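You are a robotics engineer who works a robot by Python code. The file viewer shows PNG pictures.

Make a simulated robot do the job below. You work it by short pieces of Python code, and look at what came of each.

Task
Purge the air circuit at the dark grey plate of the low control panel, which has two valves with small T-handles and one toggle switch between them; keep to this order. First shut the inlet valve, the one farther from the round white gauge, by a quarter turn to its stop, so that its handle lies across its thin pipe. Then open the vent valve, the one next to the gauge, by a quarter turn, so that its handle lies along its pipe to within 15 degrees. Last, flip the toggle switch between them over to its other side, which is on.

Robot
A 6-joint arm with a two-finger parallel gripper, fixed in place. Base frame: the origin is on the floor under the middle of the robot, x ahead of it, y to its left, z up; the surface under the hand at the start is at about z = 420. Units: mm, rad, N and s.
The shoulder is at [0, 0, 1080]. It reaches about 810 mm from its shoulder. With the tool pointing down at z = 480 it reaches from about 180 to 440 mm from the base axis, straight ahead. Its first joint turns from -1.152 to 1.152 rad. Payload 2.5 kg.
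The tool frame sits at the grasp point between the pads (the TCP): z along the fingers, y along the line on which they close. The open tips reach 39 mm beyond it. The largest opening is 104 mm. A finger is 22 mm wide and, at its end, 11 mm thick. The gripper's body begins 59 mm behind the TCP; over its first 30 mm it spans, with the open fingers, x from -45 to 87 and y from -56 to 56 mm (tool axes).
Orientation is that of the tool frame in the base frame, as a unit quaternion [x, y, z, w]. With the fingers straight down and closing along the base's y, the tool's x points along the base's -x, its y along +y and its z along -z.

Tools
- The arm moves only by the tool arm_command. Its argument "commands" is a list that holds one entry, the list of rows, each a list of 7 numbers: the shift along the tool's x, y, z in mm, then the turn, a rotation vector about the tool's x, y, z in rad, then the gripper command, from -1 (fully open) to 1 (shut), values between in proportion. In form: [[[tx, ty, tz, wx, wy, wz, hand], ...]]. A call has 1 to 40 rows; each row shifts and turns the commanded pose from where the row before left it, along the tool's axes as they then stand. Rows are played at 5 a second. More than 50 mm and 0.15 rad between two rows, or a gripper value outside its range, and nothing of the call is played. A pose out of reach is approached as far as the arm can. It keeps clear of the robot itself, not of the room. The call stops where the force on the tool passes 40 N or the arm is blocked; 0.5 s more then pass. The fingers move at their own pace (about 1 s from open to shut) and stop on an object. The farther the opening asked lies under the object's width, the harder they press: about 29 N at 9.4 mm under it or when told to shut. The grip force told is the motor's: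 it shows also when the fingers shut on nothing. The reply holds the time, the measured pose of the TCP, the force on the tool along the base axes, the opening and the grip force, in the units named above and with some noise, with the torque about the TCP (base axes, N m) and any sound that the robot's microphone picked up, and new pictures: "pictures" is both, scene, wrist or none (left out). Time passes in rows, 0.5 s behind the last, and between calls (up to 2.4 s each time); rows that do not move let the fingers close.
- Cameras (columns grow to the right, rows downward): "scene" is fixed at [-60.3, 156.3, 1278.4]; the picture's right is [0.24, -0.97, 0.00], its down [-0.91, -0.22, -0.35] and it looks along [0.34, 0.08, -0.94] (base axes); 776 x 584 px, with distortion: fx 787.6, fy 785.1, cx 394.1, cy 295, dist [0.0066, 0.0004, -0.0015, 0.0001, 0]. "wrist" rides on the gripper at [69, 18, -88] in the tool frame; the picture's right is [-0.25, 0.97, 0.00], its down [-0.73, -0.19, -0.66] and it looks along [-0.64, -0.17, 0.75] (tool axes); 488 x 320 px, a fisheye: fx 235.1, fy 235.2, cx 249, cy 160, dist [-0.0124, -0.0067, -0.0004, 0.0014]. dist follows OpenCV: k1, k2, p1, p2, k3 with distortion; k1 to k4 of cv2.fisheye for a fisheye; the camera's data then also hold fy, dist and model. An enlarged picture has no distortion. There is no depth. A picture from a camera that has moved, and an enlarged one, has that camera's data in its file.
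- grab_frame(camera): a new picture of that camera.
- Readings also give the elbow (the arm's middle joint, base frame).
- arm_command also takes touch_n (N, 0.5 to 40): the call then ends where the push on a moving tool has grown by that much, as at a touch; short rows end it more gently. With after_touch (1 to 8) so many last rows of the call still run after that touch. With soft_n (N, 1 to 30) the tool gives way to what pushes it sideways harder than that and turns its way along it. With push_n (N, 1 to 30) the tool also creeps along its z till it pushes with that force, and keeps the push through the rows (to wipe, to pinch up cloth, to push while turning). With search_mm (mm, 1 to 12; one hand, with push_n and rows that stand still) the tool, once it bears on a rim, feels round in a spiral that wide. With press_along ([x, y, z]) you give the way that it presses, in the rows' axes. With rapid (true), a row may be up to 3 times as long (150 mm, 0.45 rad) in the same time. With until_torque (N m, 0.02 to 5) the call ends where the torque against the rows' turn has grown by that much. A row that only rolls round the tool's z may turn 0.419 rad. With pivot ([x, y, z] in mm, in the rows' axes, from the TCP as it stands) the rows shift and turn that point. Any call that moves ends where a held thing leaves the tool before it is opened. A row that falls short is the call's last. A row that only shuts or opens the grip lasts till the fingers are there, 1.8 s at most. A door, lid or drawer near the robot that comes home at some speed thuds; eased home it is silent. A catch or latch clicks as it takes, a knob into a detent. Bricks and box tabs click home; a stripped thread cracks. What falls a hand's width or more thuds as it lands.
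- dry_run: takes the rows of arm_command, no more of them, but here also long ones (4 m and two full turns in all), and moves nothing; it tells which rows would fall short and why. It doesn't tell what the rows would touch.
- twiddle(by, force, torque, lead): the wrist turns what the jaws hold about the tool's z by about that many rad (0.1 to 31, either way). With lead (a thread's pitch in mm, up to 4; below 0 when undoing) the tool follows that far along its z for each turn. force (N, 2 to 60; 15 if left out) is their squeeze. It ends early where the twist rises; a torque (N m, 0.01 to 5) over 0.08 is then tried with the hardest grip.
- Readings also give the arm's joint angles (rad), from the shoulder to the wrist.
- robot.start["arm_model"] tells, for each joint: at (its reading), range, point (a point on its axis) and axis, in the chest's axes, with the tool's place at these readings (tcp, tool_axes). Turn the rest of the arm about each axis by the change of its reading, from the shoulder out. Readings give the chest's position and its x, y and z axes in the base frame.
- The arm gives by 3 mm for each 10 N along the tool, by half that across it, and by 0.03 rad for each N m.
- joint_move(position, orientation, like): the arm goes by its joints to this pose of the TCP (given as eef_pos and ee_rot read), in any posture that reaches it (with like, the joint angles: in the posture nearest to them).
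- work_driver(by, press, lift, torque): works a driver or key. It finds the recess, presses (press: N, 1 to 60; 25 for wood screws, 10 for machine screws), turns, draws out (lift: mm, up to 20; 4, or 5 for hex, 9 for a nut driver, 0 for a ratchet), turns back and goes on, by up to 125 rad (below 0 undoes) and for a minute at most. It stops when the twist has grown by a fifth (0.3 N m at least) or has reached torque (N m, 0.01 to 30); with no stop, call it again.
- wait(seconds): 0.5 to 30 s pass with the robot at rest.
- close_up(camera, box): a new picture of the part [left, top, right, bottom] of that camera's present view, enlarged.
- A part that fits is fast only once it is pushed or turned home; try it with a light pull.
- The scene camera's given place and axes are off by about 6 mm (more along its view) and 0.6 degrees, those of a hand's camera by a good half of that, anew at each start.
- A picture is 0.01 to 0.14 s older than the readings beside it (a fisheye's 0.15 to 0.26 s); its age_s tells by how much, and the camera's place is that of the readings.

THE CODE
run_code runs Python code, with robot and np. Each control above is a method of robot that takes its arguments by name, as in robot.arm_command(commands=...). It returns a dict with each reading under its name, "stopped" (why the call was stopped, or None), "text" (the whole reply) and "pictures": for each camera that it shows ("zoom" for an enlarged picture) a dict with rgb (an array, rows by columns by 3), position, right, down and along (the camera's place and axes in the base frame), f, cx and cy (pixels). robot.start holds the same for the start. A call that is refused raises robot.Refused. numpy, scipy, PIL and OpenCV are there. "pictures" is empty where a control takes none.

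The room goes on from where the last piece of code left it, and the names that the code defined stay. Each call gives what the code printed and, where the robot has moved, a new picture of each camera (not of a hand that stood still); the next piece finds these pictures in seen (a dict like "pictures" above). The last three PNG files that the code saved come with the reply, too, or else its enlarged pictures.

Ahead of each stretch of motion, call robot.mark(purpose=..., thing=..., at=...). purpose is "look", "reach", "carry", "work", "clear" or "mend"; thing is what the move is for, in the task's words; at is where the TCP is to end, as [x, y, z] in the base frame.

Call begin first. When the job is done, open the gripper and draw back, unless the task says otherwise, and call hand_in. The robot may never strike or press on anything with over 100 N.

Request:
begin()

```text
The code runs in /workdir/runs/start0.
clock: 0.0
eef_pos: [242.5, 306.1, 718.7]
ee_rot: [0.0, 1.0, 0.001, 0.0]
ft_force: [0.4, 0.3, 0.0]
moment: [0.01, 0.0, 0.01]
opening: 104.0
finger_force: 0.2
joint angles: [-0.901, 1.157, 0.0, 1.799, -0.047, 0.213, 0.841]
elbow: [197.6, 244.8, 1186.7]
chest position: [-0.3, -0.8, 1079.4]
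chest axes: [[1.0, 0.0, 0.0], [0.0, 1.0, 0.0], [0.0, 0.0, 1.0]]
at 0 s; pictures: scene, wrist
```

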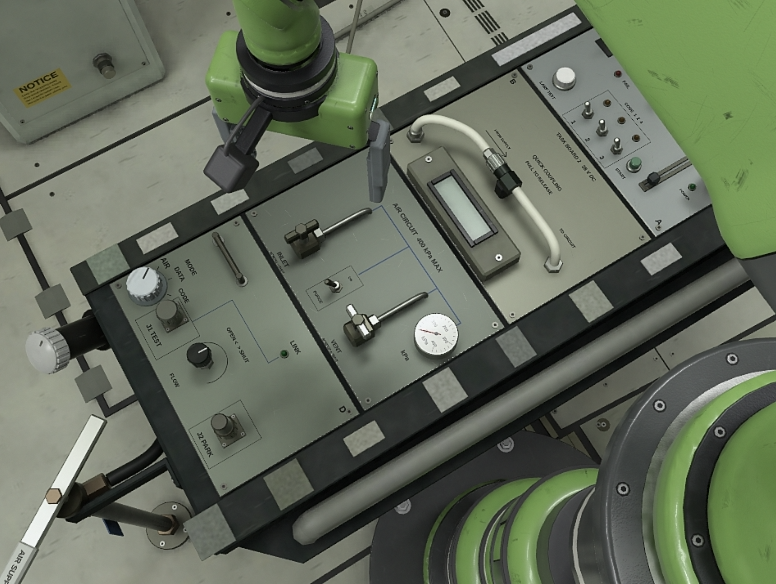

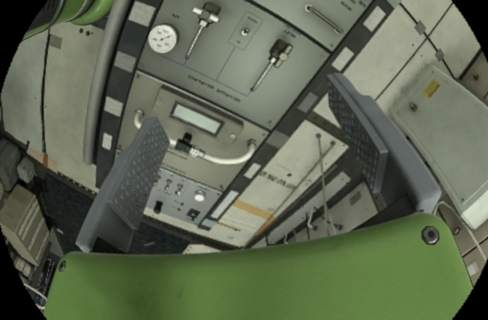

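```python
print(robot.start.keys())
print(robot.start['arm_model'])
for k,v in robot.start['pictures'].items():
    print(k,{a:b for a,b in v.items() if a!='rgb'})
z1=robot.close_up(camera='scene',box=[250,170,490,400])
z2=robot.close_up(camera='scene',box=[270,195,370,275])
z3=robot.close_up(camera='scene',box=[320,285,420,365])
for z in (z1,z2,z3):
    print({a:(b if a!='rgb' else b.shape) for a,b in z['pictures']['zoom'].items()})
```

```text
dict_keys(['stopped', 'text', 'clock', 'eef_pos', 'ee_rot', 'ft_force', 'moment', 'opening', 'finger_force', 'joint angles', 'elbow', 'chest position', 'chest axes', 'pictures', 'arm_model'])
{'at': [-0.89989, 1.15733, 0.0, 1.79943, -0.048, 0.21223, 0.84125], 'range': [[-1.11701, 1.11701], [-1.46608, 2.05949], [0.0, 0.0], [0.03491, 2.56563], [-2.86234, 2.86234], [-2.86234, 2.86234], [-3.00197, 3.00197]], 'point': [[0.0, 0.0, -115.0], [0.0, 0.0, 0.0], [56.4, 71.0, 39.8], [194.7, 245.3, 107.6], [221.3, 278.8, 27.7], [242.3, 305.3, -152.8], [242.3, 305.4, -216.8]], 'axis': [[0.0, 0.0, -1.0], [-0.7833, 0.6217, 0.0], [0.0, 0.0, 0.0], [-0.7833, 0.6217, 0.0], [0.1143, 0.144, -0.9829], [-0.6457, 0.5778, -0.4993], [0.0001, 0.0016, -1.0]], 'slides': [False, False, False, False, False, False, False], 'tcp': [242.3, 305.6, -361.3], 'tool_axes': [[-1.0, -0.0003, -0.0001], [-0.0003, 1.0, 0.0016], [0.0001, 0.0016, -1.0]]}
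scene {'position': array([ -60.3,  156.3, 1278.4]), 'right': array([ 0.2387, -0.9711,  0.    ]), 'down': array([-0.9108, -0.2239, -0.3469]), 'along': array([ 0.3369,  0.0828, -0.9379]), 'f': 787.6, 'cx': 394.1, 'cy': 295.0, 'fy': 785.1, 'dist': array([ 0.0066,  0.0004, -0.0015,  0.0001,  0.    ]), 'model': 'radial', 'age_s': 0.081}
wrist {'position': array([174.5, 323.9, 807.5]), 'right': array([0.252 , 0.9678, 0.0015]), 'down': array([ 0.729 , -0.1908,  0.6574]), 'along': array([ 0.6365, -0.1646, -0.7536]), 'f': 235.1, 'cx': 249.0, 'cy': 160.0, 'fy': 235.2, 'dist': array([-0.0124, -0.0067, -0.0004,  0.0014]), 'model': 'fisheye', 'age_s': 0.247}
{'position': array([ -60.3,  156.3, 1278.4]), 'right': array([ 0.2387, -0.9711,  0.    ]), 'down': array([-0.9108, -0.2239, -0.3469]), 'along': array([ 0.3369,  0.0828, -0.9379]), 'f': 1992.2, 'cx': 448.9, 'cy': 316.9, 'age_s': 0.081, 'rgb': (584, 776, 3)}
{'position': array([ -60.3,  156.3, 1278.4]), 'right': array([ 0.2387, -0.9711,  0.    ]), 'down': array([-0.9108, -0.2239, -0.3469]), 'along': array([ 0.3369,  0.0828, -0.9379]), 'f': 5732.4, 'cx': 927.1, 'cy': 729.6, 'age_s': 0.081, 'rgb': (584, 776, 3)}
{'position': array([ -60.3,  156.3, 1278.4]), 'right': array([ 0.2387, -0.9711,  0.    ]), 'down': array([-0.9108, -0.2239, -0.3469]), 'along': array([ 0.3369,  0.0828, -0.9379]), 'f': 5726.5, 'cx': 563.3, 'cy': 72.5, 'age_s': 0.081, 'rgb': (584, 776, 3)}
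at 0 s; pictures: 002_zoom.png, 003_zoom.png, 004_zoom.png
```

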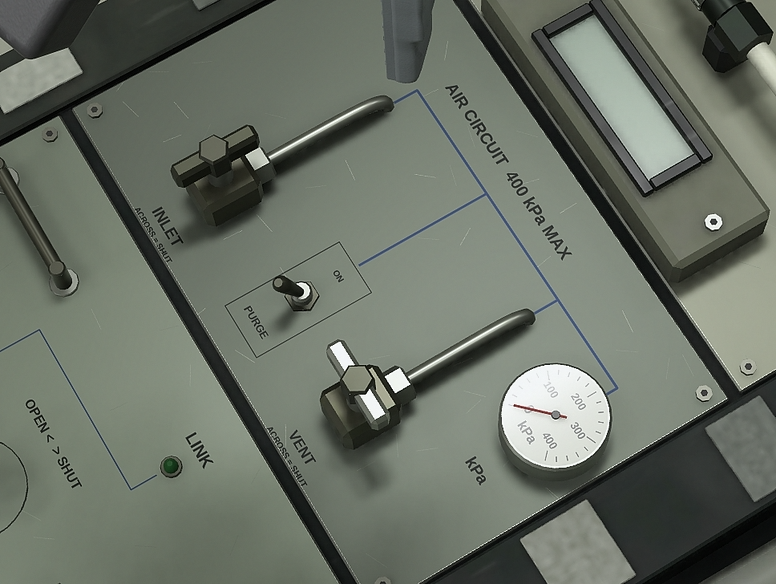

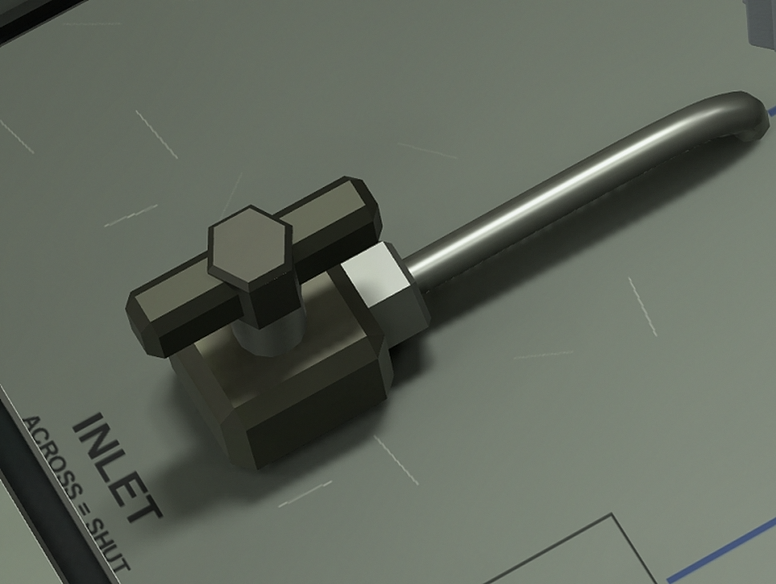

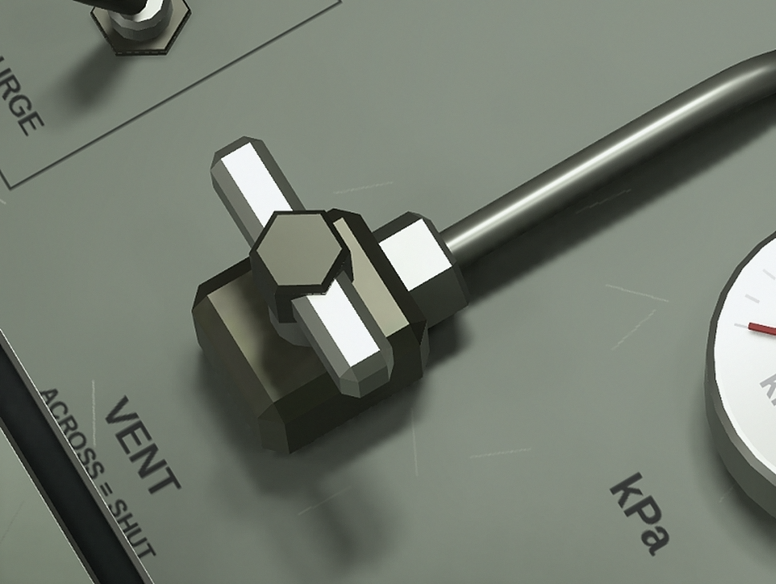

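```python
z4=robot.close_up(camera='scene',box=[295,255,375,315])
w1=robot.close_up(camera='wrist',box=[140,0,320,120])
w2=robot.close_up(camera='wrist',box=[230,15,320,95])
for z in (z4,w1,w2):
    print({a:(b if a!='rgb' else b.shape) for a,b in z['pictures']['zoom'].items()})
```

```text
{'position': array([ -60.3,  156.3, 1278.4]), 'right': array([ 0.2387, -0.9711,  0.    ]), 'down': array([-0.9108, -0.2239, -0.3469]), 'along': array([ 0.3369,  0.0828, -0.9379]), 'f': 7635.4, 'cx': 960.8, 'cy': 388.9, 'age_s': 0.081, 'rgb': (584, 776, 3)}
{'position': array([174.5, 323.9, 807.5]), 'right': array([0.252 , 0.9678, 0.0015]), 'down': array([ 0.729 , -0.1908,  0.6574]), 'along': array([ 0.6365, -0.1646, -0.7536]), 'f': 488.8, 'cx': 302.7, 'cy': 508.1, 'age_s': 0.247, 'rgb': (488, 488, 3)}
{'position': array([174.5, 323.9, 807.5]), 'right': array([0.252 , 0.9678, 0.0015]), 'down': array([ 0.729 , -0.1908,  0.6574]), 'along': array([ 0.6365, -0.1646, -0.7536]), 'f': 1062.3, 'cx': 99.9, 'cy': 790.0, 'age_s': 0.247, 'rgb': (488, 488, 3)}
at 0 s; pictures: 005_zoom.png, 006_zoom.png, 007_zoom.png
```

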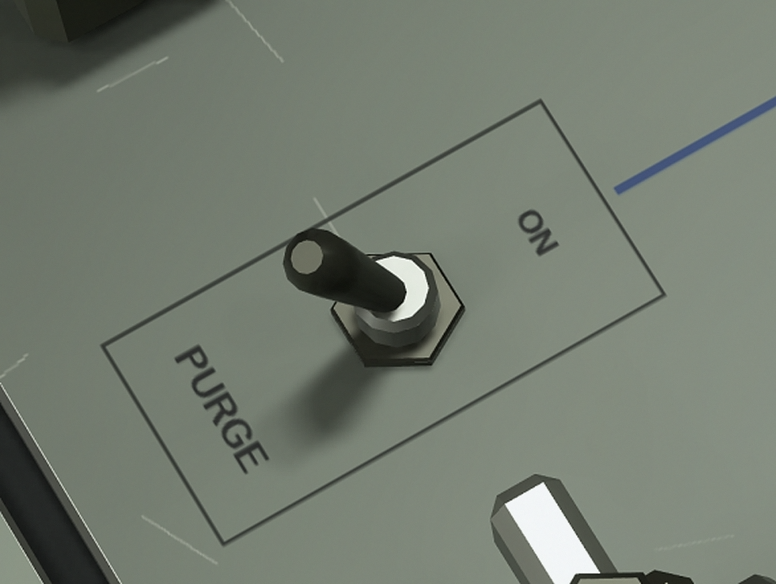

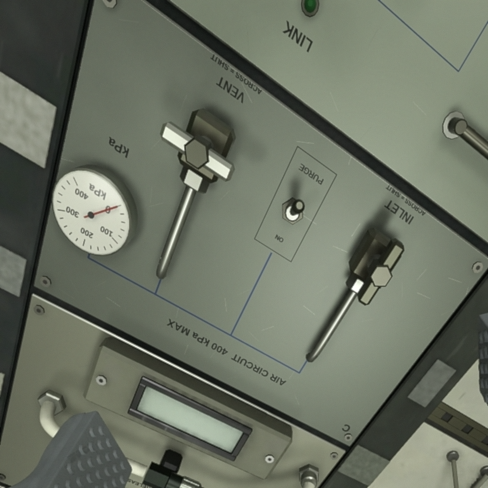

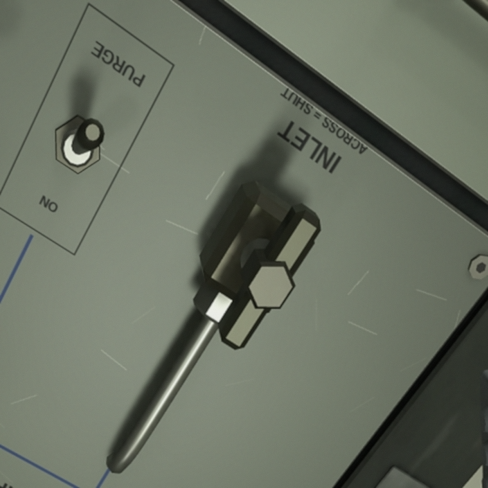

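```python
def Z(z): return z['pictures']['zoom']
def ray(p,u,v):
    d=p['along']+p['right']*(u-p['cx'])/p['f']+p['down']*(v-p['cy'])/p.get('fy',p['f'])
    return np.array(p['position'],float),d/np.linalg.norm(d)
def tri(*rs):
    A=np.zeros((3,3));b=np.zeros(3)
    for o,d in rs:
        M=np.eye(3)-np.outer(d,d);A+=M;b+=M@o
    x=np.linalg.solve(A,b)
    return x,[np.round((np.eye(3)-np.outer(d,d))@(o-x),1) for o,d in rs]
def onz(r,z):
    o,d=r;return o+d*(z-o[2])/d[2]
pairs={'inlet':((z2,250,243),(w2,271,285)),'vent':((z3,299,249),(w1,196,153)),'tog':((z4,307,257),(w2,93,132)),
'b1':((z4,541,100),(w2,75,254)),'b2':((z4,103,346),(w2,174,66)),'b3':((z4,224,544),(w2,89,4)),'b4':((z4,665,294),(w1,255,239)),
'bl1':((z1,417,90),(w1,302,371)),'bl2':((z1,617,388),(w1,89,256)),'s1':((z1,95,110),(w1,477,268)),'s2':((z1,704,393),(w1,46,281)),'g':((z1,556,414),(w1,91,215)),
'bl3':((z1,486,195),(w1,232,334)),'bl4':((z1,39,330),(w1,458,71))}
P={}
for k,(a,b) in pairs.items():
    x,e=tri(ray(Z(a[0]),*a[1:]),ray(Z(b[0]),*b[1:]));P[k]=x
    print(k,x.round(1),e)
pl=np.array([P[k] for k in ['b1','b2','b3','b4','bl1','bl2','bl3','bl4']])
c=pl.mean(0);u,s,vt=np.linalg.svd(pl-c);print(c,vt[2],s)
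```

```text
inlet [278.6 348.3 476.8] [array([ 1.5, -1.1,  0.4]), array([-1.5,  1.1, -0.4])]
vent [189.7 259.2 477.8] [array([ 1.3, -1.1,  0.3]), array([-1.3,  1.1, -0.3])]
tog [231.  306.9 457.4] [array([ 1.2, -1.1,  0.2]), array([-1.2,  1.1, -0.2])]
b1 [269.  290.8 424.1] [array([ 1.5, -0.9,  0.4]), array([-1.5,  0.9, -0.4])]
b2 [225.3 333.1 427.1] [array([ 1. , -1.2,  0.1]), array([-1. ,  1.2, -0.1])]
b3 [204.6 312.4 427.3] [array([ 1.1, -1.3,  0.1]), array([-1.1,  1.3, -0.1])]
b4 [248.4 270.  423.8] [array([ 1.4, -0.9,  0.4]), array([-1.4,  0.9, -0.4])]
bl1 [359.4 276.  410.5] [array([ 1.8, -0.2,  0.9]), array([-1.8,  0.2, -0.9])]
bl2 [229.4 150.8 423.5] [array([ 2. , -0.9,  0.7]), array([-2. ,  0.9, -0.7])]
s1 [301.5 416.9 438.2] [array([ 0.7, -1.1, -0.1]), array([-0.7,  1.1,  0.1])]
s2 [236.1 112.1 425.2] [array([ 1.8, -0.7,  0.7]), array([-1.8,  0.7, -0.7])]
g [204.7 174.4 444.3] [array([ 1.6, -0.9,  0.5]), array([-1.6,  0.9, -0.5])]
bl3 [310.2 230.2 418.7] [array([ 1.6, -0.4,  0.6]), array([-1.6,  0.4, -0.6])]
bl4 [192.8 410.2 433.1] [array([ 0.3, -1.1, -0.2]), array([-0.3,  1.1,  0.2])]
[254.89917506 284.19958008 423.52308635] [ 0.10413456 -0.017578    0.99440787] [213.17724771 130.70133983   4.0187278 ]
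at 0 s; pictures: none, as the robot has not moved
```

```python
from scipy.spatial.transform import Rotation as Rot
from scipy.optimize import least_squares
am=robot.start['arm_model']
def fk(q):
    R=np.eye(3);t=np.zeros(3)
    for i in range(7):
        a=np.array(am['axis'][i]);
        if np.linalg.norm(a)<.5: continue
        a=a/np.linalg.norm(a);p=np.array(am['point'][i])
        Ri=Rot.from_rotvec(a*(q[i]-am['at'][i])).as_matrix()
        t=t+R@(p-Ri@p);R=R@Ri
    return R@np.array(am['tcp'])+t+[0,0,1080],R@np.array(am['tool_axes']).T
def Rdown(ydeg):
    a=np.radians(ydeg);y=np.array([np.cos(a),np.sin(a),0]);z=np.array([0,0,-1.]);return np.c_[np.cross(y,z),y,z]
def ik(p,R,q0):
    idx=[0,1,3,4,5,6]
    def f(x):
        q=np.zeros(7);q[idx]=x;pp,RR=fk(q)
        return np.r_[pp-p,200*Rot.from_matrix(RR@R.T).as_rotvec()]
    s=least_squares(f,np.array(q0)[idx]);q=np.zeros(7);q[idx]=s.x;return q,np.abs(s.fun).max()
q0=robot.start['joint angles']
for nm,p in (('inlet',[279,348,500]),('vent',[190,259,500]),('tog',[231,307,485])):
    for seq in ([46,0,-44,-50],[136,180,226]):
        q=q0
        for yd in seq:
            q,e=ik(np.array(p,float),Rdown(yd),q);print(nm,yd,q.round(2),round(e,2))
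for k,(a,b) in pairs.items():
    print(k,onz(ray(Z(a[0]),*a[1:]),420).round(1),onz(ray(Z(b[0]),*b[1:]),420).round(1))
```

```text
inlet 46 [-0.89  1.94  0.    0.73 -0.14  0.55  1.52] 0.0
inlet 0 [-0.89  1.94  0.    0.73 -0.14  0.55  2.33] 0.0
inlet -44 [-0.89  1.94  0.    0.73 -0.14  0.55  3.09] 0.0
inlet -50 [-0.89  1.94  0.    0.73 -0.14  0.55  3.2 ] 0.0
inlet 136 [-0.9   1.94  0.    0.73 -0.14  0.55 -0.05] 0.0
inlet 180 [-0.9   1.94  0.    0.73 -0.14  0.55 -0.82] 0.0
inlet 226 [-0.89  1.94  0.    0.73 -0.14  0.55 -1.62] 0.0
vent 46 [-0.94  1.8   0.    1.43  0.02 -0.09  1.73] 0.0
vent 0 [-0.94  1.8   0.    1.43  0.02 -0.09  2.53] 0.0
vent -44 [-0.94  1.8   0.    1.43  0.02 -0.09  3.3 ] 0.0
vent -50 [-0.94  1.8   0.    1.43  0.02 -0.09  3.41] 0.0
vent 136 [-0.94  1.8   0.    1.43  0.02 -0.09  0.16] 0.0
vent 180 [-0.94  1.8   0.    1.43  0.02 -0.09 -0.61] 0.0
vent 226 [-0.94  1.8   0.    1.43  0.02 -0.09 -1.41] 0.0
tog 46 [-0.93  1.88  0.    1.07 -0.06  0.22  1.64] 0.0
tog 0 [-0.93  1.88  0.    1.07 -0.06  0.22  2.44] 0.0
tog -44 [-0.93  1.88  0.    1.07 -0.06  0.22  3.21] 0.0
tog -50 [-0.93  1.88  0.    1.07 -0.06  0.22  3.31] 0.0
tog 136 [-0.93  1.88  0.    1.07 -0.06  0.22  0.07] 0.0
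tog 180 [-0.93  1.88  0.    1.07 -0.06  0.22 -0.7 ] 0.0
tog 226 [-0.93  1.88  0.    1.07 -0.06  0.22 -1.5 ] 0.0
inlet [304.5 360.9 420. ] [294.7 353.7 420. ]
vent [209.2 265.5 420. ] [190.8 249.2 420. ]
tog [245.7 312.7 420. ] [235.7 306.3 420. ]
b1 [272.2 290.6 420. ] [268.3 291.4 420. ]
b2 [228.8 333.5 420. ] [225.2 334.5 420. ]
b3 [208.  312.5 420. ] [204.  313.5 420. ]
b4 [251.4 269.6 420. ] [247.6 270.4 420. ]
bl1 [357.1 274.6 420. ] [352.8 277.4 420. ]
bl2 [232.9 149.9 420. ] [227.8 150.5 420. ]
s1 [310.  421.4 420. ] [307.1 422.7 420. ]
s2 [239.9 111.1 420. ] [235.  110.3 420. ]
g [214.2 174.  420. ] [204.9 165.5 420. ]
bl3 [311.5 229.7 420. ] [308.  231.1 420. ]
bl4 [197. 413. 420.] [193.2 414.5 420. ]
at 0 s; pictures: none, as the robot has not moved
```

```python
obs={k:[(Z(a[0]),'s',a[1],a[2],None),(Z(b[0]),'w',b[1],b[2],Rot.from_quat(robot.start['ee_rot']).as_matrix())] for k,(a,b) in pairs.items()}
flat={'b1','b2','b3','b4','bl1','bl2','bl3','bl4'}
def corr(p,kind,Rt,x):
    q=dict(p)
    if kind=='s': dR=Rot.from_rotvec(x[3:6]).as_matrix();dt=x[0:3]
    else: dR=Rot.from_rotvec(Rt@x[9:12]).as_matrix();dt=Rt@x[6:9]
    q['position']=p['position']+dt
    for a in('right','down','along'): q[a]=dR@p[a]
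    return q
def proj(p,X):
    d=np.array(X,float)-p['position'];z=d@p['along']
    return np.array([p['cx']+p['f']*(d@p['right'])/z,p['cy']+p.get('fy',p['f'])*(d@p['down'])/z])
def bundle():
    ks=list(obs)
    for k in ks:
        if k not in P: P[k]=tri(*[ray(o[0],o[2],o[3]) for o in obs[k]])[0]
    x0=np.r_[np.zeros(12),420,np.concatenate([P[k] for k in ks])]
    def f(x):
        r=[x[0:3]/5,x[3:6]/0.008,x[6:9]/2.5,x[9:12]/0.005,[(x[12]-420)/4]]
        for i,k in enumerate(ks):
            X=x[13+3*i:16+3*i]
            for p,kind,u,v,Rt in obs[k]:
                q=corr(p,kind,Rt,x);dep=(X-q['position'])@q['along']
                r.append((proj(q,X)-[u,v])*dep/q['f']/0.5)
            if k in flat: r.append([(X[2]-x[12])/0.2])
        return np.concatenate(r)
    s=least_squares(f,x0,x_scale=np.r_[[1]*3,[.002]*3,[1]*3,[.002]*3,np.ones(len(x0)-12)]);x=s.x
    sd=np.sqrt(np.diag(np.linalg.inv(s.jac.T@s.jac)))
    print('cam',x[:13].round(4),'cost',s.cost)
    for i,k in enumerate(ks):
        P[k]=x[13+3*i:16+3*i];print(k,P[k].round(1),sd[13+3*i:16+3*i].round(1))
    return x[:13]
cx_=bundle()
S2=corr(Z(z2),'s',None,cx_);S3=corr(Z(z3),'s',None,cx_);S4=corr(Z(z4),'s',None,cx_)
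zt=P['inlet'][2]
hx=[onz(ray(S2,*uv),zt) for uv in [(252,205),(293,226),(292,263),(249,292),(207,270),(210,228)]]
print([np.linalg.norm(h-P['inlet']).round(1) for h in hx])
a=onz(ray(S2,142,308),zt-3);b=onz(ray(S2,357,192),zt-3);print(a,b,np.linalg.norm(a-b),np.degrees(np.arctan2(*(b-a)[1::-1])),(a+b)/2)
a=onz(ray(S3,235,150),zt-3);b=onz(ray(S3,366,358),zt-3);print(a,b,np.linalg.norm(a-b),np.degrees(np.arctan2(*(b-a)[1::-1])),(a+b)/2)
d=P['bl1']-P['bl2'];print(np.degrees(np.arctan2(d[1],d[0])))
for dz in range(0,60,5): print(dz,proj(S2,P['inlet']-[0,0,dz]).round())
```

```text
cam [-1.763900e+00 -8.376000e-01 -7.089000e-01  3.200000e-03  6.000000e-04
 -1.000000e-04 -4.410000e-01  2.092000e-01  1.373000e-01 -5.000000e-04
 -2.200000e-03 -2.000000e-04  4.208039e+02] cost 5.505311162483011
inlet [279.7 350.1 472.5] [3.4 2.9 5.2]
vent [189.7 260.2 474.5] [2.9 2.8 3.5]
tog [231.6 308.3 453. ] [3.  2.9 4. ]
b1 [269.4 292.1 420.8] [3.2 2.9 3.3]
b2 [226.3 335.  420.8] [3.1 3.  3.3]
b3 [205.3 314.1 420.8] [3.  2.9 3.3]
b4 [248.7 271.1 420.8] [3.1 2.9 3.3]
bl1 [354.  277.1 420.8] [3.6 3.  3.3]
bl2 [229.3 151.5 420.8] [3.1 3.1 3.3]
s1 [310.4 424.9 414.1] [ 5.   4.3 10.3]
s2 [235.6 113.3 424.5] [3.2 3.2 3.6]
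g [204.4 175.3 442.7] [3.  3.  3.4]
bl3 [308.8 231.6 420.8] [3.4 3.  3.3]
bl4 [194.4 414.7 420.8] [3.  3.1 3.3]
[np.float64(6.6), np.float64(7.3), np.float64(7.5), np.float64(8.2), np.float64(7.8), np.float64(6.8)]
[266.46244001 363.87798044 469.45749611] [293.42427187 336.96195586 469.45749611] 38.09741141734916 -44.95128679045966 [279.94335594 350.41996815 469.45749611]
[204.08711789 274.18230888 469.45749611] [177.16744305 246.96031671 469.45749611] 38.284536716332106 -134.68007399514184 [190.62728047 260.5713128  469.45749611]
45.21063948420384
0 [250. 243.]
5 [253. 257.]
10 [257. 271.]
15 [260. 284.]
20 [264. 297.]
25 [267. 311.]
30 [271. 324.]
35 [274. 337.]
40 [278. 349.]
45 [281. 362.]
50 [285. 374.]
55 [288. 387.]
at 0 s; pictures: none, as the robot has not moved
```

```python
from scipy.spatial.transform import Slerp
last=robot.start
def pose(r=None):
    r=r or last
    return np.array(r['eef_pos'],float),Rot.from_quat(r['ee_rot']).as_matrix()
def G(w): return float(np.clip(1-2*w/104,-1,1))
def rows_of(way,start=None):
    p,R=start or pose();out=[]
    for pp,RR,g in way:
        out.append([*map(float,R.T@(pp-p)),*map(float,Rot.from_matrix(R.T@RR).as_rotvec()),float(g)]);p,R=pp,RR
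    return out
def ease(n,a=0.25):
    t=(np.arange(n)+.5)/n;v=np.minimum(1,np.minimum(t,1-t)/a);return np.cumsum(v)/v.sum()
def line(p0,R0,g0,p1,R1,g1,n):
    rv=Rot.from_matrix(R0.T@R1).as_rotvec()
    return [(p0+(np.array(p1,float)-p0)*s,R0@Rot.from_rotvec(rv*s).as_matrix(),g0+(g1-g0)*s) for s in ease(n)]
def yaw(r=None):
    R=pose(r)[1];return np.degrees(np.arctan2(R[1,1],R[0,1]))%360
def go(rows,**k):
    global last
    last=robot.arm_command(commands=[rows],**k);print(last['text']);print('yaw',yaw().round(2));return last
p0,R0=pose()
tgt=np.array([279.7,350.1,540.])
rows=rows_of(line(p0,R0,-1,tgt,Rdown(225),G(44),22))
print(np.abs(np.array(rows)).max(0))
d=robot.dry_run(commands=[rows]);print(d['text'])
d2=robot.dry_run(commands=[rows_of([(tgt,Rdown(225),0),(np.array([279.7,350.1,491]),Rdown(225),0),(np.array([279.7,350.1,491]),Rdown(125),0),(np.array([279.7,350.1,535]),Rdown(135),0),(np.array([190,260,535.]),Rdown(135),0),(np.array([190,260,491.]),Rdown(135),0),(np.array([190,260,491.]),Rdown(230),0)])]);print(d2['text'])
```

```text
[3.47463226e+00 2.97271318e+00 1.08046947e+01 5.89870354e-05
 1.42407301e-04 1.42407301e-01 9.93660186e-01]
every row is in reach
every row is in reach
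at 0 s; pictures: scene, wrist
```

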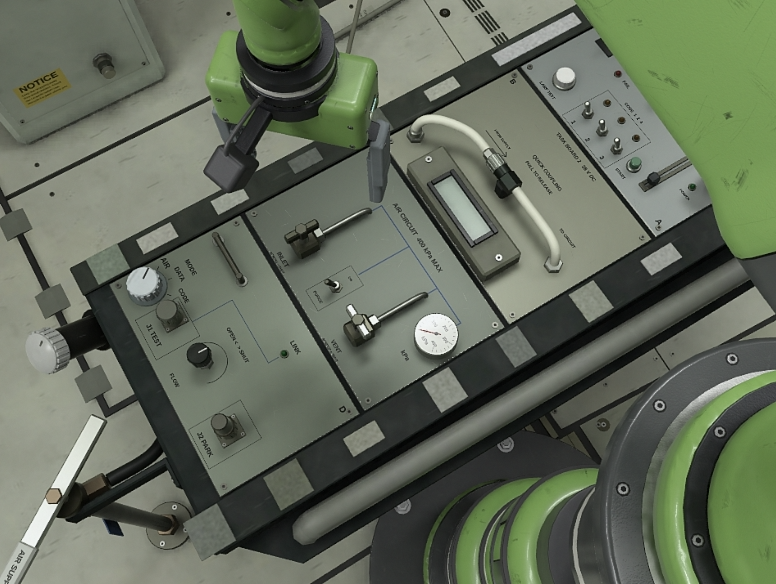

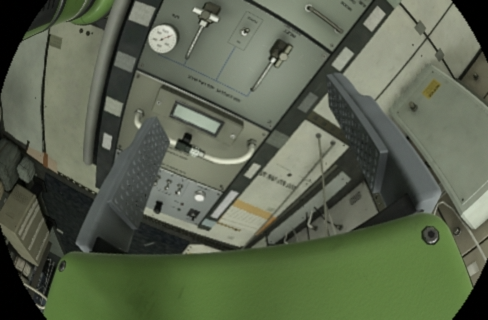

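```python
robot.mark(purpose='reach',thing='inlet valve handle',at=[279.7,350.1,492])
r1=go(rows)
w3=robot.close_up(camera='wrist',box=[190,60,330,190])
w4=robot.close_up(camera='wrist',box=[260,40,420,190])
s5=robot.close_up(camera='scene',box=[230,150,390,290])
print({a:b for a,b in Z(w3).items() if a!='rgb'})
```

```text
clock: 5.0
eef_pos: [279.6, 349.3, 540.0]
ee_rot: [0.924, -0.382, 0.0, 0.002]
ft_force: [0.4, 0.4, 0.5]
moment: [-0.02, 0.01, -0.02]
opening: 43.6
finger_force: 0.0
joint angles: [-0.897, 1.775, 0.0, 0.965, -0.122, 0.468, -1.58]
elbow: [194.3, 250.0, 987.8]
joints allow a turn about the tool's z of: [4.538, -1.396]
chest position: [-0.3, -0.8, 1079.4]
chest axes: [[1.0, 0.0, 0.0], [0.0, 1.0, 0.0], [0.0, 0.0, 1.0]]
yaw 225.08
{'position': array([315.7, 288.8, 628.7]), 'right': array([-0.8613, -0.508 ,  0.0042]), 'down': array([-0.3815,  0.6521,  0.6552]), 'along': array([-0.3356,  0.5627, -0.7555]), 'f': 739.1, 'cx': 202.9, 'cy': 370.2, 'age_s': 0.245}
at 5 s; pictures: scene, wrist, 012_zoom.png, 013_zoom.png, 014_zoom.png
```

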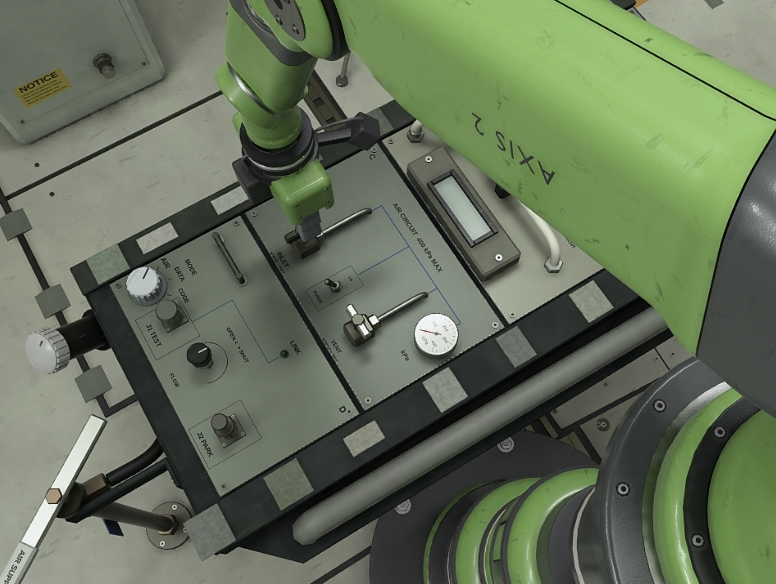

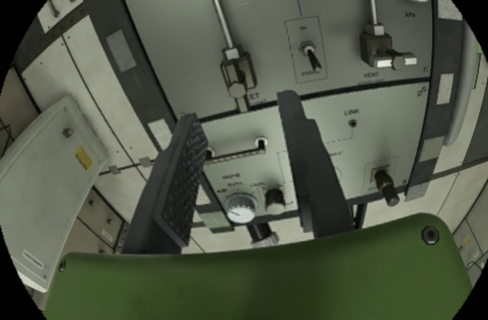

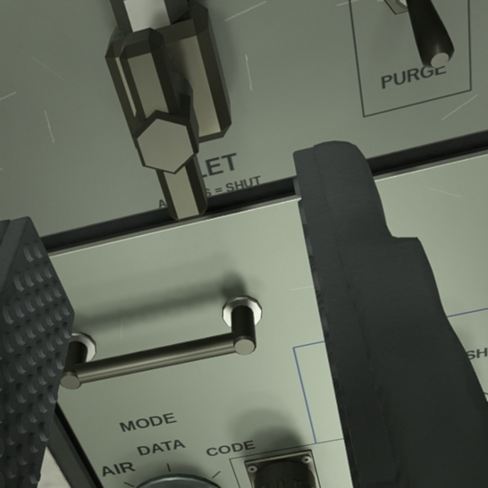

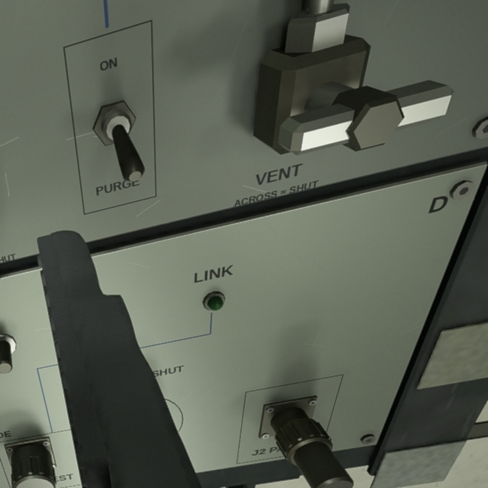

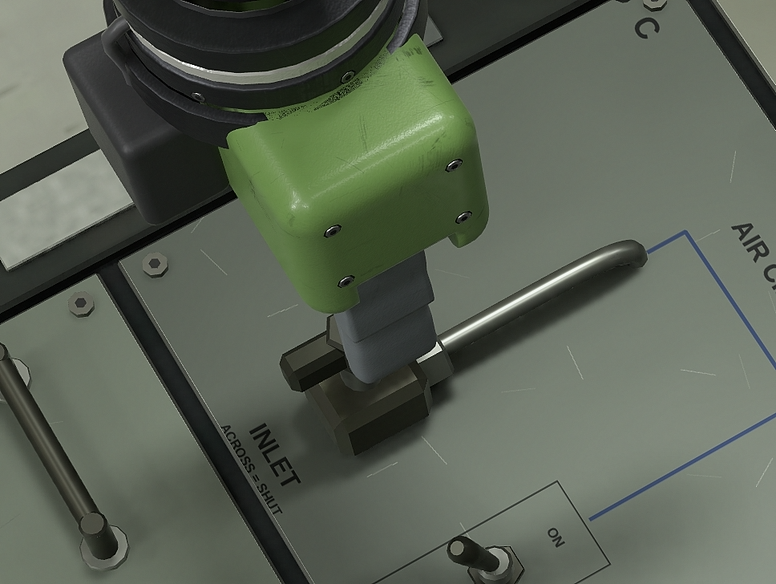

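```python
Rt=pose()[1]
for k,z,u,v in [('inlet',w3,166,145),('vent',w4,378,123),('tog',w4,136,175),('b1',w4,64,47),('b4',w4,152,20),('b2',w4,84,214),('b3',w4,156,196),('bl4',w3,294,348)]:
    obs[k].append((Z(z),'w',u,v,Rt))
cx_=bundle()
W3=corr(Z(w3),'w',Rt,cx_);W4=corr(Z(w4),'w',Rt,cx_);S5=corr(Z(s5),'s',None,cx_)
p,R=pose()
for t in ([11,21.8,39],[-11,21.8,39],[11,-21.8,39],[-11,-21.8,39],[0,21.8,39],[0,-21.8,39],[11,32.8,39],[-11,32.8,39]):
    print(t,proj(W3,p+R@t).round(),proj(S5,p+R@t).round())
S4=corr(Z(z4),'s',None,cx_)
print('toggle nut',tri(ray(S4,398,308),ray(W4,115,124)))
print('bush top',tri(ray(S4,394,287),ray(W4,118,130)))
```

```text
cam [ 4.243000e-01 -1.220800e+00 -4.384000e+00  7.400000e-03 -1.900000e-03
  6.000000e-04 -3.980500e+00  2.604800e+00  3.022000e-01 -7.000000e-04
 -9.000000e-04  1.000000e-04  4.235635e+02] cost 9.951413811456094
inlet [282.3 352.5 474.1] [0.5 0.5 2.5]
vent [193.  262.7 473.9] [0.7 0.6 2.3]
tog [234.4 310.8 454.4] [0.5 0.4 2.5]
b1 [271.8 294.7 423.6] [0.5 0.5 2.5]
b2 [228.9 337.4 423.6] [0.5 0.5 2.5]
b3 [208.  316.5 423.6] [0.6 0.5 2.5]
b4 [251.1 273.8 423.6] [0.6 0.5 2.5]
bl1 [355.8 279.9 423.5] [0.7 0.7 2.5]
bl2 [231.9 155.1 423.6] [0.9 1.  2.5]
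s1 [310.7 425.4 421.6] [3.3 2.5 8.8]
s2 [238.3 116.9 426.3] [1.1 1.2 3. ]
g [207.3 178.5 444.2] [0.9 0.9 2.9]
bl3 [310.9 234.7 423.5] [0.7 0.7 2.5]
bl4 [197.2 416.6 423.6] [0.7 0.7 2.5]
[11, 21.8, 39] [286. 114.] [425. 339.]
[-11, 21.8, 39] [307. 221.] [351. 379.]
[11, -21.8, 39] [ 54. 172.] [344. 211.]
[-11, -21.8, 39] [ 95. 269.] [271. 250.]
[0, 21.8, 39] [297. 170.] [388. 359.]
[0, -21.8, 39] [ 76. 223.] [307. 230.]
[11, 32.8, 39] [349.  98.] [445. 371.]
[-11, 32.8, 39] [364. 208.] [371. 412.]
toggle nut (array([241.1612808 , 304.22607123, 425.17417165]), [array([ 0., -0., -0.]), array([-0.,  0.,  0.])])
bush top (array([241.23092501, 304.47347478, 431.84598105]), [array([ 0. , -0.3, -0. ]), array([-0. ,  0.3,  0. ])])
at 5 s; pictures: none, as the robot has not moved
```

```python
w5=robot.close_up(camera='wrist',box=[115,100,255,260])
w6=robot.close_up(camera='wrist',box=[240,80,380,250])
s6=robot.close_up(camera='scene',box=[275,195,340,260])
for z in (w5,w6,s6): print({a:b for a,b in Z(z).items() if a!='rgb'})
```

```text
{'position': array([315.7, 288.8, 628.7]), 'right': array([-0.8613, -0.508 ,  0.0042]), 'down': array([-0.3815,  0.6521,  0.6552]), 'along': array([-0.3356,  0.5627, -0.7555]), 'f': 596.8, 'cx': 444.2, 'cy': 177.0, 'age_s': 0.245}
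{'position': array([315.7, 288.8, 628.7]), 'right': array([-0.8613, -0.508 ,  0.0042]), 'down': array([-0.3815,  0.6521,  0.6552]), 'along': array([-0.3356,  0.5627, -0.7555]), 'f': 567.0, 'cx': 66.1, 'cy': 227.6, 'age_s': 0.245}
{'position': array([ -60.3,  156.3, 1278.4]), 'right': array([ 0.2387, -0.9711,  0.    ]), 'down': array([-0.9108, -0.2239, -0.3469]), 'along': array([ 0.3369,  0.0828, -0.9379]), 'f': 7050.3, 'cx': 1162.9, 'cy': 897.3, 'age_s': 0.112}
at 5 s; pictures: 016_zoom.png, 017_zoom.png, 018_zoom.png
```

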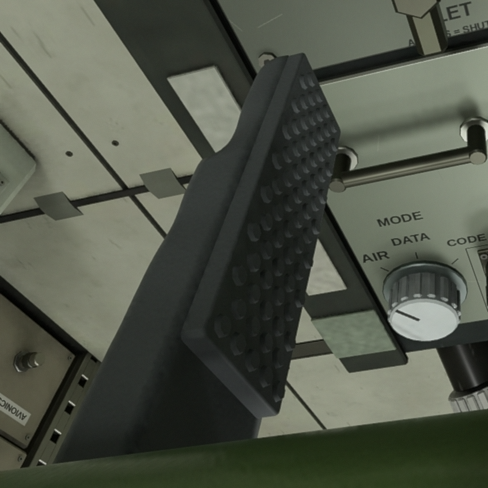

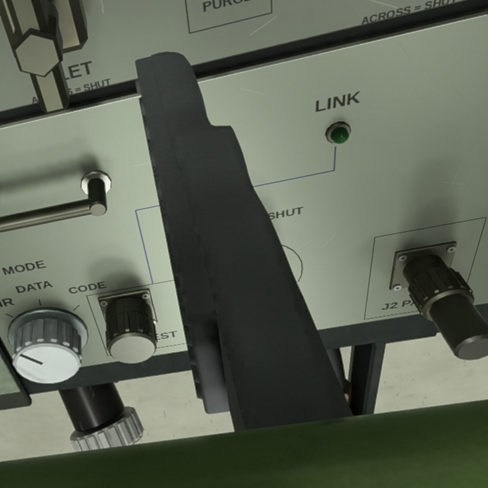

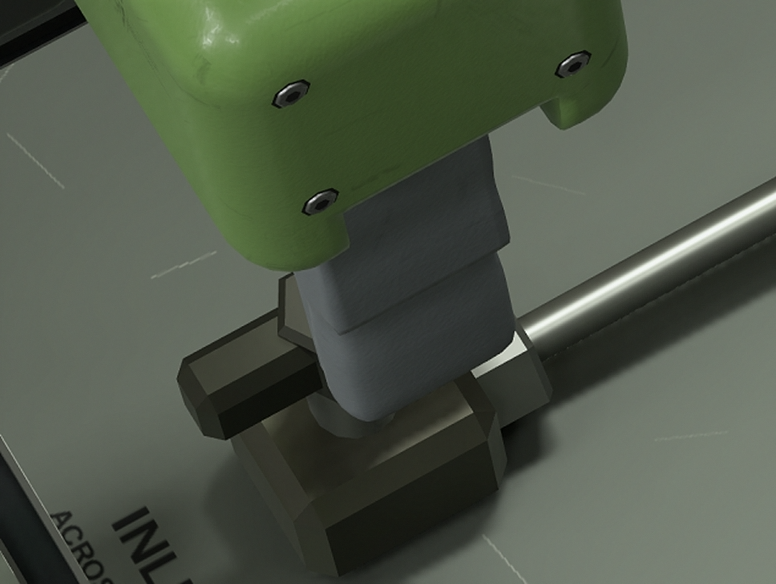

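```python
p,R=pose()
def toolray(z,u,v,c):
    o,d=ray(corr(Z(z),'w',Rt,c),u,v);return R.T@(o-p),R.T@d
for c in (np.zeros(13),cx_):
    print('--')
    for uv in [(303,54),(341,135),(204,333),(277,414)]:
        o,d=toolray(w5,*uv,c);print(uv,(o+d*(-21.8-o[1])/d[1]).round(1),(o+d*(39-o[2])/d[2]).round(1))
    for uv in [(136,61),(150,150),(197,392),(185,55)]:
        o,d=toolray(w6,*uv,c);print('R',uv,o.round(1),(o+d*(39-o[2])/d[2]).round(1),(o+d*(-10-o[2])/d[2]).round(1))
    for uv in [(338,334),(510,243),(365,421),(512,343)]:
        o,d=ray(corr(Z(s6),'s',None,c),*uv);o=R.T@(o-p);d=R.T@d
        print('S',uv,(o+d*(39-o[2])/d[2]).round(1),(o+d*(15-o[2])/d[2]).round(1))
```

```text
--
(303, 54) [ 20.9 -21.8  10.6] [  7.3 -33.1  39. ]
(341, 135) [  1.3 -21.8  10.7] [-17.8 -33.   39. ]
(204, 333) [ 20.9 -21.8 -50.4] [ -90.5 -114.4   39. ]
(277, 414) [  2.3 -21.8 -50.4] [-152.8 -114.4   39. ]
R (136, 61) [ 68.4  17.7 -88.5] [ 7.4 19.1 39. ] [ 30.9  18.6 -10. ]
R (150, 150) [ 68.4  17.7 -88.5] [-18.3  18.4  39. ] [ 15.   18.1 -10. ]
R (197, 392) [ 68.4  17.7 -88.5] [-136.7   18.6   39. ] [-57.9  18.3 -10. ]
R (185, 55) [ 68.4  17.7 -88.5] [ 6.  30.6 39. ] [ 30.   25.6 -10. ]
S (338, 334) [-2.8 16.7 39. ] [-5.9 27.9 15. ]
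S (510, 243) [20.9 16.9 39. ] [17.1 28.1 15. ]
S (365, 421) [-5.6 28.5 39. ] [-8.7 39.4 15. ]
S (512, 343) [14.6 28.7 39. ] [10.9 39.6 15. ]
--
(303, 54) [ 13.6 -21.8  17.6] [  3.3 -30.3  39. ]
(341, 135) [ -7.4 -21.8  17.7] [-21.8 -30.2  39. ]
(204, 333) [ 13.8 -21.8 -47.6] [ -94.2 -111.5   39. ]
(277, 414) [ -6.1 -21.8 -47.6] [-156.5 -111.5   39. ]
R (136, 61) [ 64.4  20.3 -88.2] [ 3.5 21.8 39. ] [ 26.9  21.2 -10. ]
R (150, 150) [ 64.4  20.3 -88.2] [-22.2  21.1  39. ] [ 11.2  20.8 -10. ]
R (197, 392) [ 64.4  20.3 -88.2] [-140.6   21.3   39. ] [-61.6  20.9 -10. ]
R (185, 55) [ 64.4  20.3 -88.2] [ 2.  33.2 39. ] [ 26.1  28.3 -10. ]
S (338, 334) [-5.2 13.2 39. ] [-8.2 24.6 15. ]
S (510, 243) [18.5 13.5 39. ] [14.8 24.9 15. ]
S (365, 421) [-8. 25. 39.] [-10.9  36.1  15. ]
S (512, 343) [12.2 25.3 39. ] [ 8.6 36.3 15. ]
at 5 s; pictures: none, as the robot has not moved
```

```python
import cv2
from PIL import Image
def fray(pic,u,v):
    K=np.array([[pic['f'],0,pic['cx']],[0,pic['fy'],pic['cy']],[0,0,1]])
    x,y=cv2.fisheye.undistortPoints(np.array([[[u,v]]],float),K,np.array(pic['dist'],float))[0,0]
    d=pic['along']+x*pic['right']+y*pic['down'];return pic['position'],d/np.linalg.norm(d)
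im0=robot.start['pictures']['wrist']['rgb'];im1=robot.grab_frame(camera='wrist')['pictures']['wrist']
def crop(im,b,s,gam=0.6):
    a=Image.fromarray(np.asarray(im,np.uint8)).crop(b).resize(((b[2]-b[0])*s,(b[3]-b[1])*s),Image.BICUBIC)
    return (255*(np.asarray(a)/255.)**gam).astype(np.uint8)
Image.fromarray(crop(im0,(50,50,450,270),3)).save('a.png')
Image.fromarray(crop(im1['rgb'],(50,50,450,270),3)).save('b.png')
```

```text
at 5 s; pictures: a.png, b.png
```

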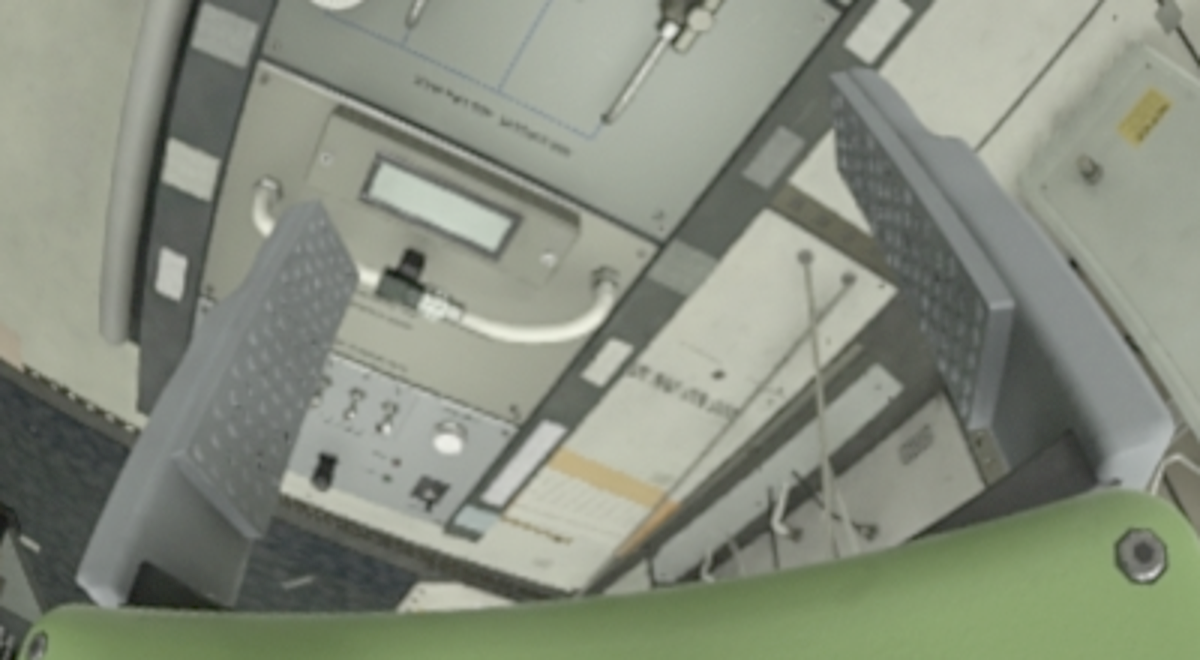

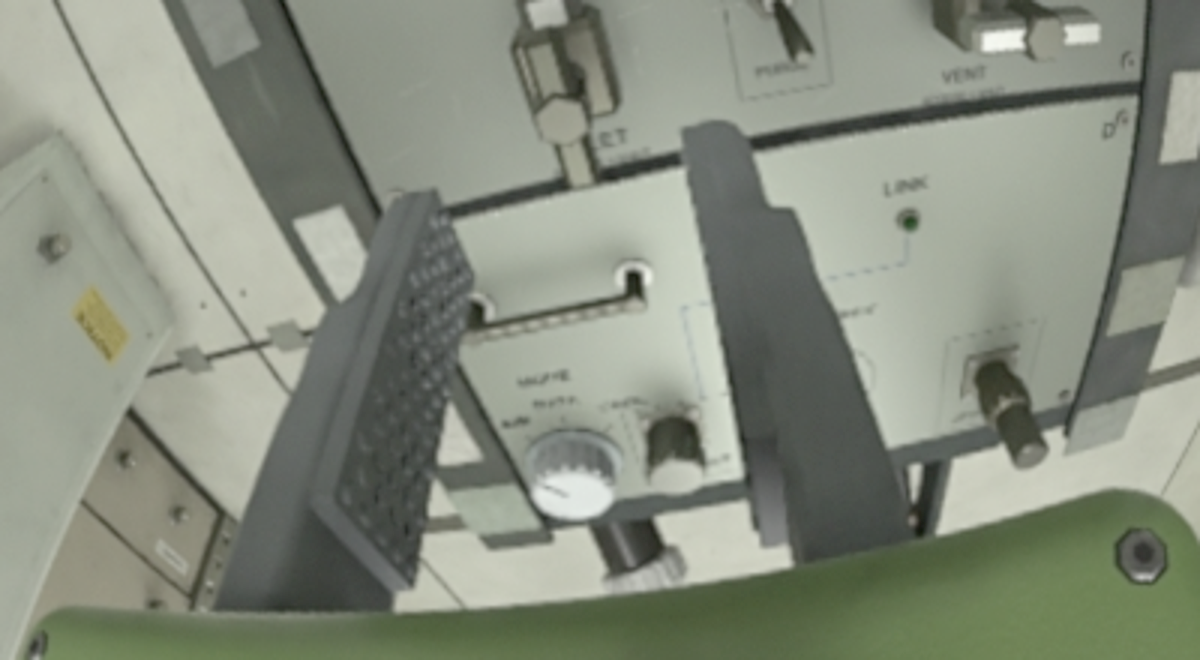

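```python
def tr(u,v,c,yoff):
    o,d=fray(corr(im1,'w',Rt,c),50+(u+.5)/3-.5,50+(v+.5)/3-.5);return R.T@(o-p)-[0,yoff,0],R.T@d
for c in (np.zeros(13),cx_):
    print('tip+x',tri(tr(322,203,c,-52),tr(437,191,c,-21.8),tr(833,77,c,52),tr(683,131,c,21.8)))
    print(' L',tri(tr(322,203,c,-52),tr(437,191,c,-21.8)),' R',tri(tr(833,77,c,52),tr(683,131,c,21.8)))
    print('tip-x',tri(tr(359,273,c,-52),tr(474,277,c,-21.8),tr(836,160,c,52)))
    print('back+x',tri(tr(186,457,c,-52),tr(334,499,c,-21.8),tr(990,305,c,52)))
    print('back-x',tri(tr(263,534,c,-52),tr(413,585,c,-21.8),tr(971,424,c,52)))
```

```text
tip+x (array([14.96591341, -3.56569038, 27.9365608 ]), [array([1.3, 1.9, 1.7]), array([-1.7, -2.6, -1.8]), array([ 2.3, -0.2,  1.1]), array([-1.9,  0.9, -0.9])])
 L (array([  5.41786516, -14.00460852,  48.13431598]), [array([2.1, 0.4, 1.2]), array([-2.1, -0.4, -1.2])])  R (array([14.48366318, -3.01216751, 29.47890169]), [array([ 2.1, -0.4,  1. ]), array([-2.1,  0.4, -1. ])])
tip-x (array([-3.93273088, -4.3890242 , 29.2372299 ]), [array([1. , 1.8, 1.7]), array([-3.7, -1.9, -3.2]), array([2.8, 0.1, 1.6])])
back+x (array([ 15.80526605,  -4.6495196 , -38.91965569]), [array([0.3, 1.8, 2.8]), array([-2.5, -1.8, -4.9]), array([2.1, 0. , 2.1])])
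back-x (array([ -3.94751718,  -4.07157431, -38.95144643]), [array([0.6, 1.6, 3.1]), array([-2.4, -1.5, -5.5]), array([ 1.7, -0.1,  2.4])])
tip+x (array([10.87207566, -0.879116  , 28.21298993]), [array([1.3, 1.9, 1.7]), array([-1.7, -2.6, -1.8]), array([ 2.3, -0.2,  1.1]), array([-1.9,  0.9, -0.9])])
 L (array([  1.29981622, -11.32299141,  48.4514246 ]), [array([2.1, 0.4, 1.2]), array([-2.1, -0.4, -1.2])])  R (array([10.39177283, -0.32912277, 29.71674266]), [array([ 2.1, -0.4,  1. ]), array([-2.1,  0.4, -1. ])])
tip-x (array([-8.02519791, -1.70171413, 29.49580958]), [array([1. , 1.8, 1.7]), array([-3.7, -1.9, -3.2]), array([2.8, 0.1, 1.6])])
back+x (array([ 11.77791636,  -2.00446448, -38.64456674]), [array([0.4, 1.8, 2.8]), array([-2.4, -1.8, -4.9]), array([2.1, 0. , 2. ])])
back-x (array([ -7.97538545,  -1.43125106, -38.695845  ]), [array([0.7, 1.6, 3.1]), array([-2.3, -1.5, -5.5]), array([ 1.7, -0.1,  2.4])])
at 5 s; pictures: none, as the robot has not moved
```

```python
for c in (np.zeros(13),cx_):
    print('104 tip+x',tri(tr(322,203,c,-52),tr(833,77,c,52)))
    print('104 tip-x',tri(tr(359,273,c,-52),tr(836,160,c,52)))
    print('104 back+x',tri(tr(186,457,c,-52),tr(990,305,c,52)))
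    print('104 back-x',tri(tr(263,534,c,-52),tr(971,424,c,52)))
    print('44 tip+x',tri(tr(437,191,c,-21.8),tr(683,131,c,21.8)))
    print('44 back-x',tri(tr(413,585,c,-21.8),tr(757,530,c,21.8)))
```

```text
104 tip+x (array([15.62757954, -2.98976199, 31.90076525]), [array([-0.3,  0. , -0.1]), array([ 0.3, -0. ,  0.1])])
104 tip-x (array([-3.30971622, -3.61398731, 32.97311343]), [array([-0.7,  0. , -0.4]), array([ 0.7, -0. ,  0.4])])
104 back+x (array([ 15.87878247,  -3.58662549, -35.30194466]), [array([-0.3,  0. , -0.3]), array([ 0.3, -0. ,  0.3])])
104 back-x (array([ -4.20512532,  -3.3855394 , -35.13837336]), [array([-0.,  0., -0.]), array([ 0., -0.,  0.])])
44 tip+x (array([17.4223696 , -2.76980267, 17.70368537]), [array([-0.1,  0. , -0. ]), array([ 0.1, -0. ,  0. ])])
44 back-x (array([ -2.41519542,  -3.46071044, -45.89822806]), [array([-0.4,  0. , -0.6]), array([ 0.4, -0. ,  0.6])])
104 tip+x (array([11.52957739, -0.29526605, 32.17882954]), [array([-0.3,  0. , -0.1]), array([ 0.3, -0. ,  0.1])])
104 tip-x (array([-7.40997974, -0.92159954, 33.23305515]), [array([-0.7,  0. , -0.4]), array([ 0.7, -0. ,  0.4])])
104 back+x (array([ 11.84265038,  -0.93538052, -35.02789196]), [array([-0.2,  0. , -0.2]), array([ 0.2, -0. ,  0.2])])
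104 back-x (array([ -8.24069865,  -0.73990534, -34.88599096]), [array([-0.,  0., -0.]), array([ 0., -0.,  0.])])
44 tip+x (array([13.3375338 , -0.09507805, 17.98263126]), [array([-0.1,  0. , -0. ]), array([ 0.1, -0. ,  0. ])])
44 back-x (array([ -6.44152246,  -0.83157267, -45.64427194]), [array([-0.4,  0. , -0.6]), array([ 0.4, -0. ,  0.6])])
at 5 s; pictures: none, as the robot has not moved
```

```python
obs['body1']=[(Z(z2),'s',231,408,None),(Z(w3),'w',219,133,Rt)]
obs['body2']=[(Z(z2),'s',367,337,None),(Z(w3),'w',196,35,Rt)]
obs['nut']=[(Z(z4),'s',398,308,None),(Z(w4),'w',115,124,Rt),(Z(w2),'w',78,145,Rot.from_quat(robot.start['ee_rot']).as_matrix())]
CAM=np.array([69,18,-88.])
def trc(u,v,c,yoff):
    o,d=fray(corr(im1,'w',Rt,c),50+(u+.5)/3-.5,50+(v+.5)/3-.5);return CAM+c[6:9]-[0,yoff,0],Rt.T@d
def pads(c):
    a=tri(trc(322,203,c,-52),trc(833,77,c,52))[0];b=tri(trc(359,273,c,-52),trc(836,160,c,52))[0]
    e=tri(trc(186,457,c,-52),trc(990,305,c,52))[0];f=tri(trc(263,534,c,-52),trc(971,424,c,52))[0]
    return (a+b)/2,(e+f)/2
def bundle():
    ks=list(obs)
    for k in ks:
        if k not in P: P[k]=tri(*[ray(o[0],o[2],o[3]) for o in obs[k]])[0]
    x0=np.r_[np.zeros(12),420,np.concatenate([P[k] for k in ks])]
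    def f(x):
        r=[x[0:3]/5,x[3:6]/0.008,x[6:9]/3,x[9:12]/0.005,[(x[12]-420)/3]]
        a,b=pads(x);r+=[a[:2]/1.0,b[:2]/0.7,[(a[2]-37.5)/2]]
        for i,k in enumerate(ks):
            X=x[13+3*i:16+3*i]
            for p,kind,u,v,Rt_ in obs[k]:
                q=corr(p,kind,Rt_,x);dep=(X-q['position'])@q['along']
                r.append((proj(q,X)-[u,v])*dep/q['f']/0.9)
            if k in flat: r.append([(X[2]-x[12])/0.2])
        return np.concatenate(r)
    s=least_squares(f,x0,x_scale=np.r_[[1]*3,[.002]*3,[1]*3,[.002]*3,np.ones(len(x0)-12)]);x=s.x
    sd=np.sqrt(np.diag(np.linalg.inv(s.jac.T@s.jac)))
    print('cam',x[:13].round(4),'cost',s.cost,pads(x))
    for i,k in enumerate(ks):
        P[k]=x[13+3*i:16+3*i];print(k,P[k].round(1),sd[13+3*i:16+3*i].round(1))
    return x[:13]
np.set_printoptions(suppress=True)
cx_=bundle()
print('from the near view',onz(ray(corr(Z(w3),'w',Rt,cx_),166,145),P['inlet'][2]))
```

```text
cam [  1.9573   1.2529  -4.6132   0.0043   0.0004   0.0017  -6.1397   2.7846
   2.7488  -0.0005   0.0055  -0.002  421.2251] cost 8.419284441962994 (array([ 1.20830182,  0.01325676, 36.08691625]), array([  0.50001505,  -0.17510844, -31.56510667]))
inlet [281.6 352.6 472.9] [0.7 0.8 2.6]
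vent [193.  263.2 471.9] [0.9 0.7 2.1]
tog [234.1 311.1 452.7] [0.7 0.6 2.5]
b1 [271.3 295.1 421.2] [0.7 0.6 2.1]
b2 [228.5 337.7 421.2] [0.7 0.6 2.1]
b3 [207.7 316.7 421.2] [0.8 0.6 2.1]
b4 [250.7 274.2 421.2] [0.7 0.6 2.1]
bl1 [355.2 280.4 421.2] [0.9 0.8 2.1]
bl2 [231.9 155.4 421.2] [1.1 1.1 2.1]
s1 [309.1 424.9 421.6] [ 5.4  4.1 14.4]
s2 [238.5 117.  423.4] [1.4 1.5 3.4]
g [207.4 178.7 441.6] [1.1 1.1 3.4]
bl3 [310.6 235.1 421.2] [0.9 0.8 2.1]
bl4 [196.7 416.6 421.2] [0.8 0.8 2.1]
body1 [266.  354.9 442.9] [0.8 1.  3. ]
body2 [283.  337.4 442.7] [0.8 0.9 3.3]
nut [240.8 304.4 423.4] [0.7 0.6 2.8]
from the near view [281.6054086  352.69467584 472.89124022]
at 5 s; pictures: none, as the robot has not moved
```

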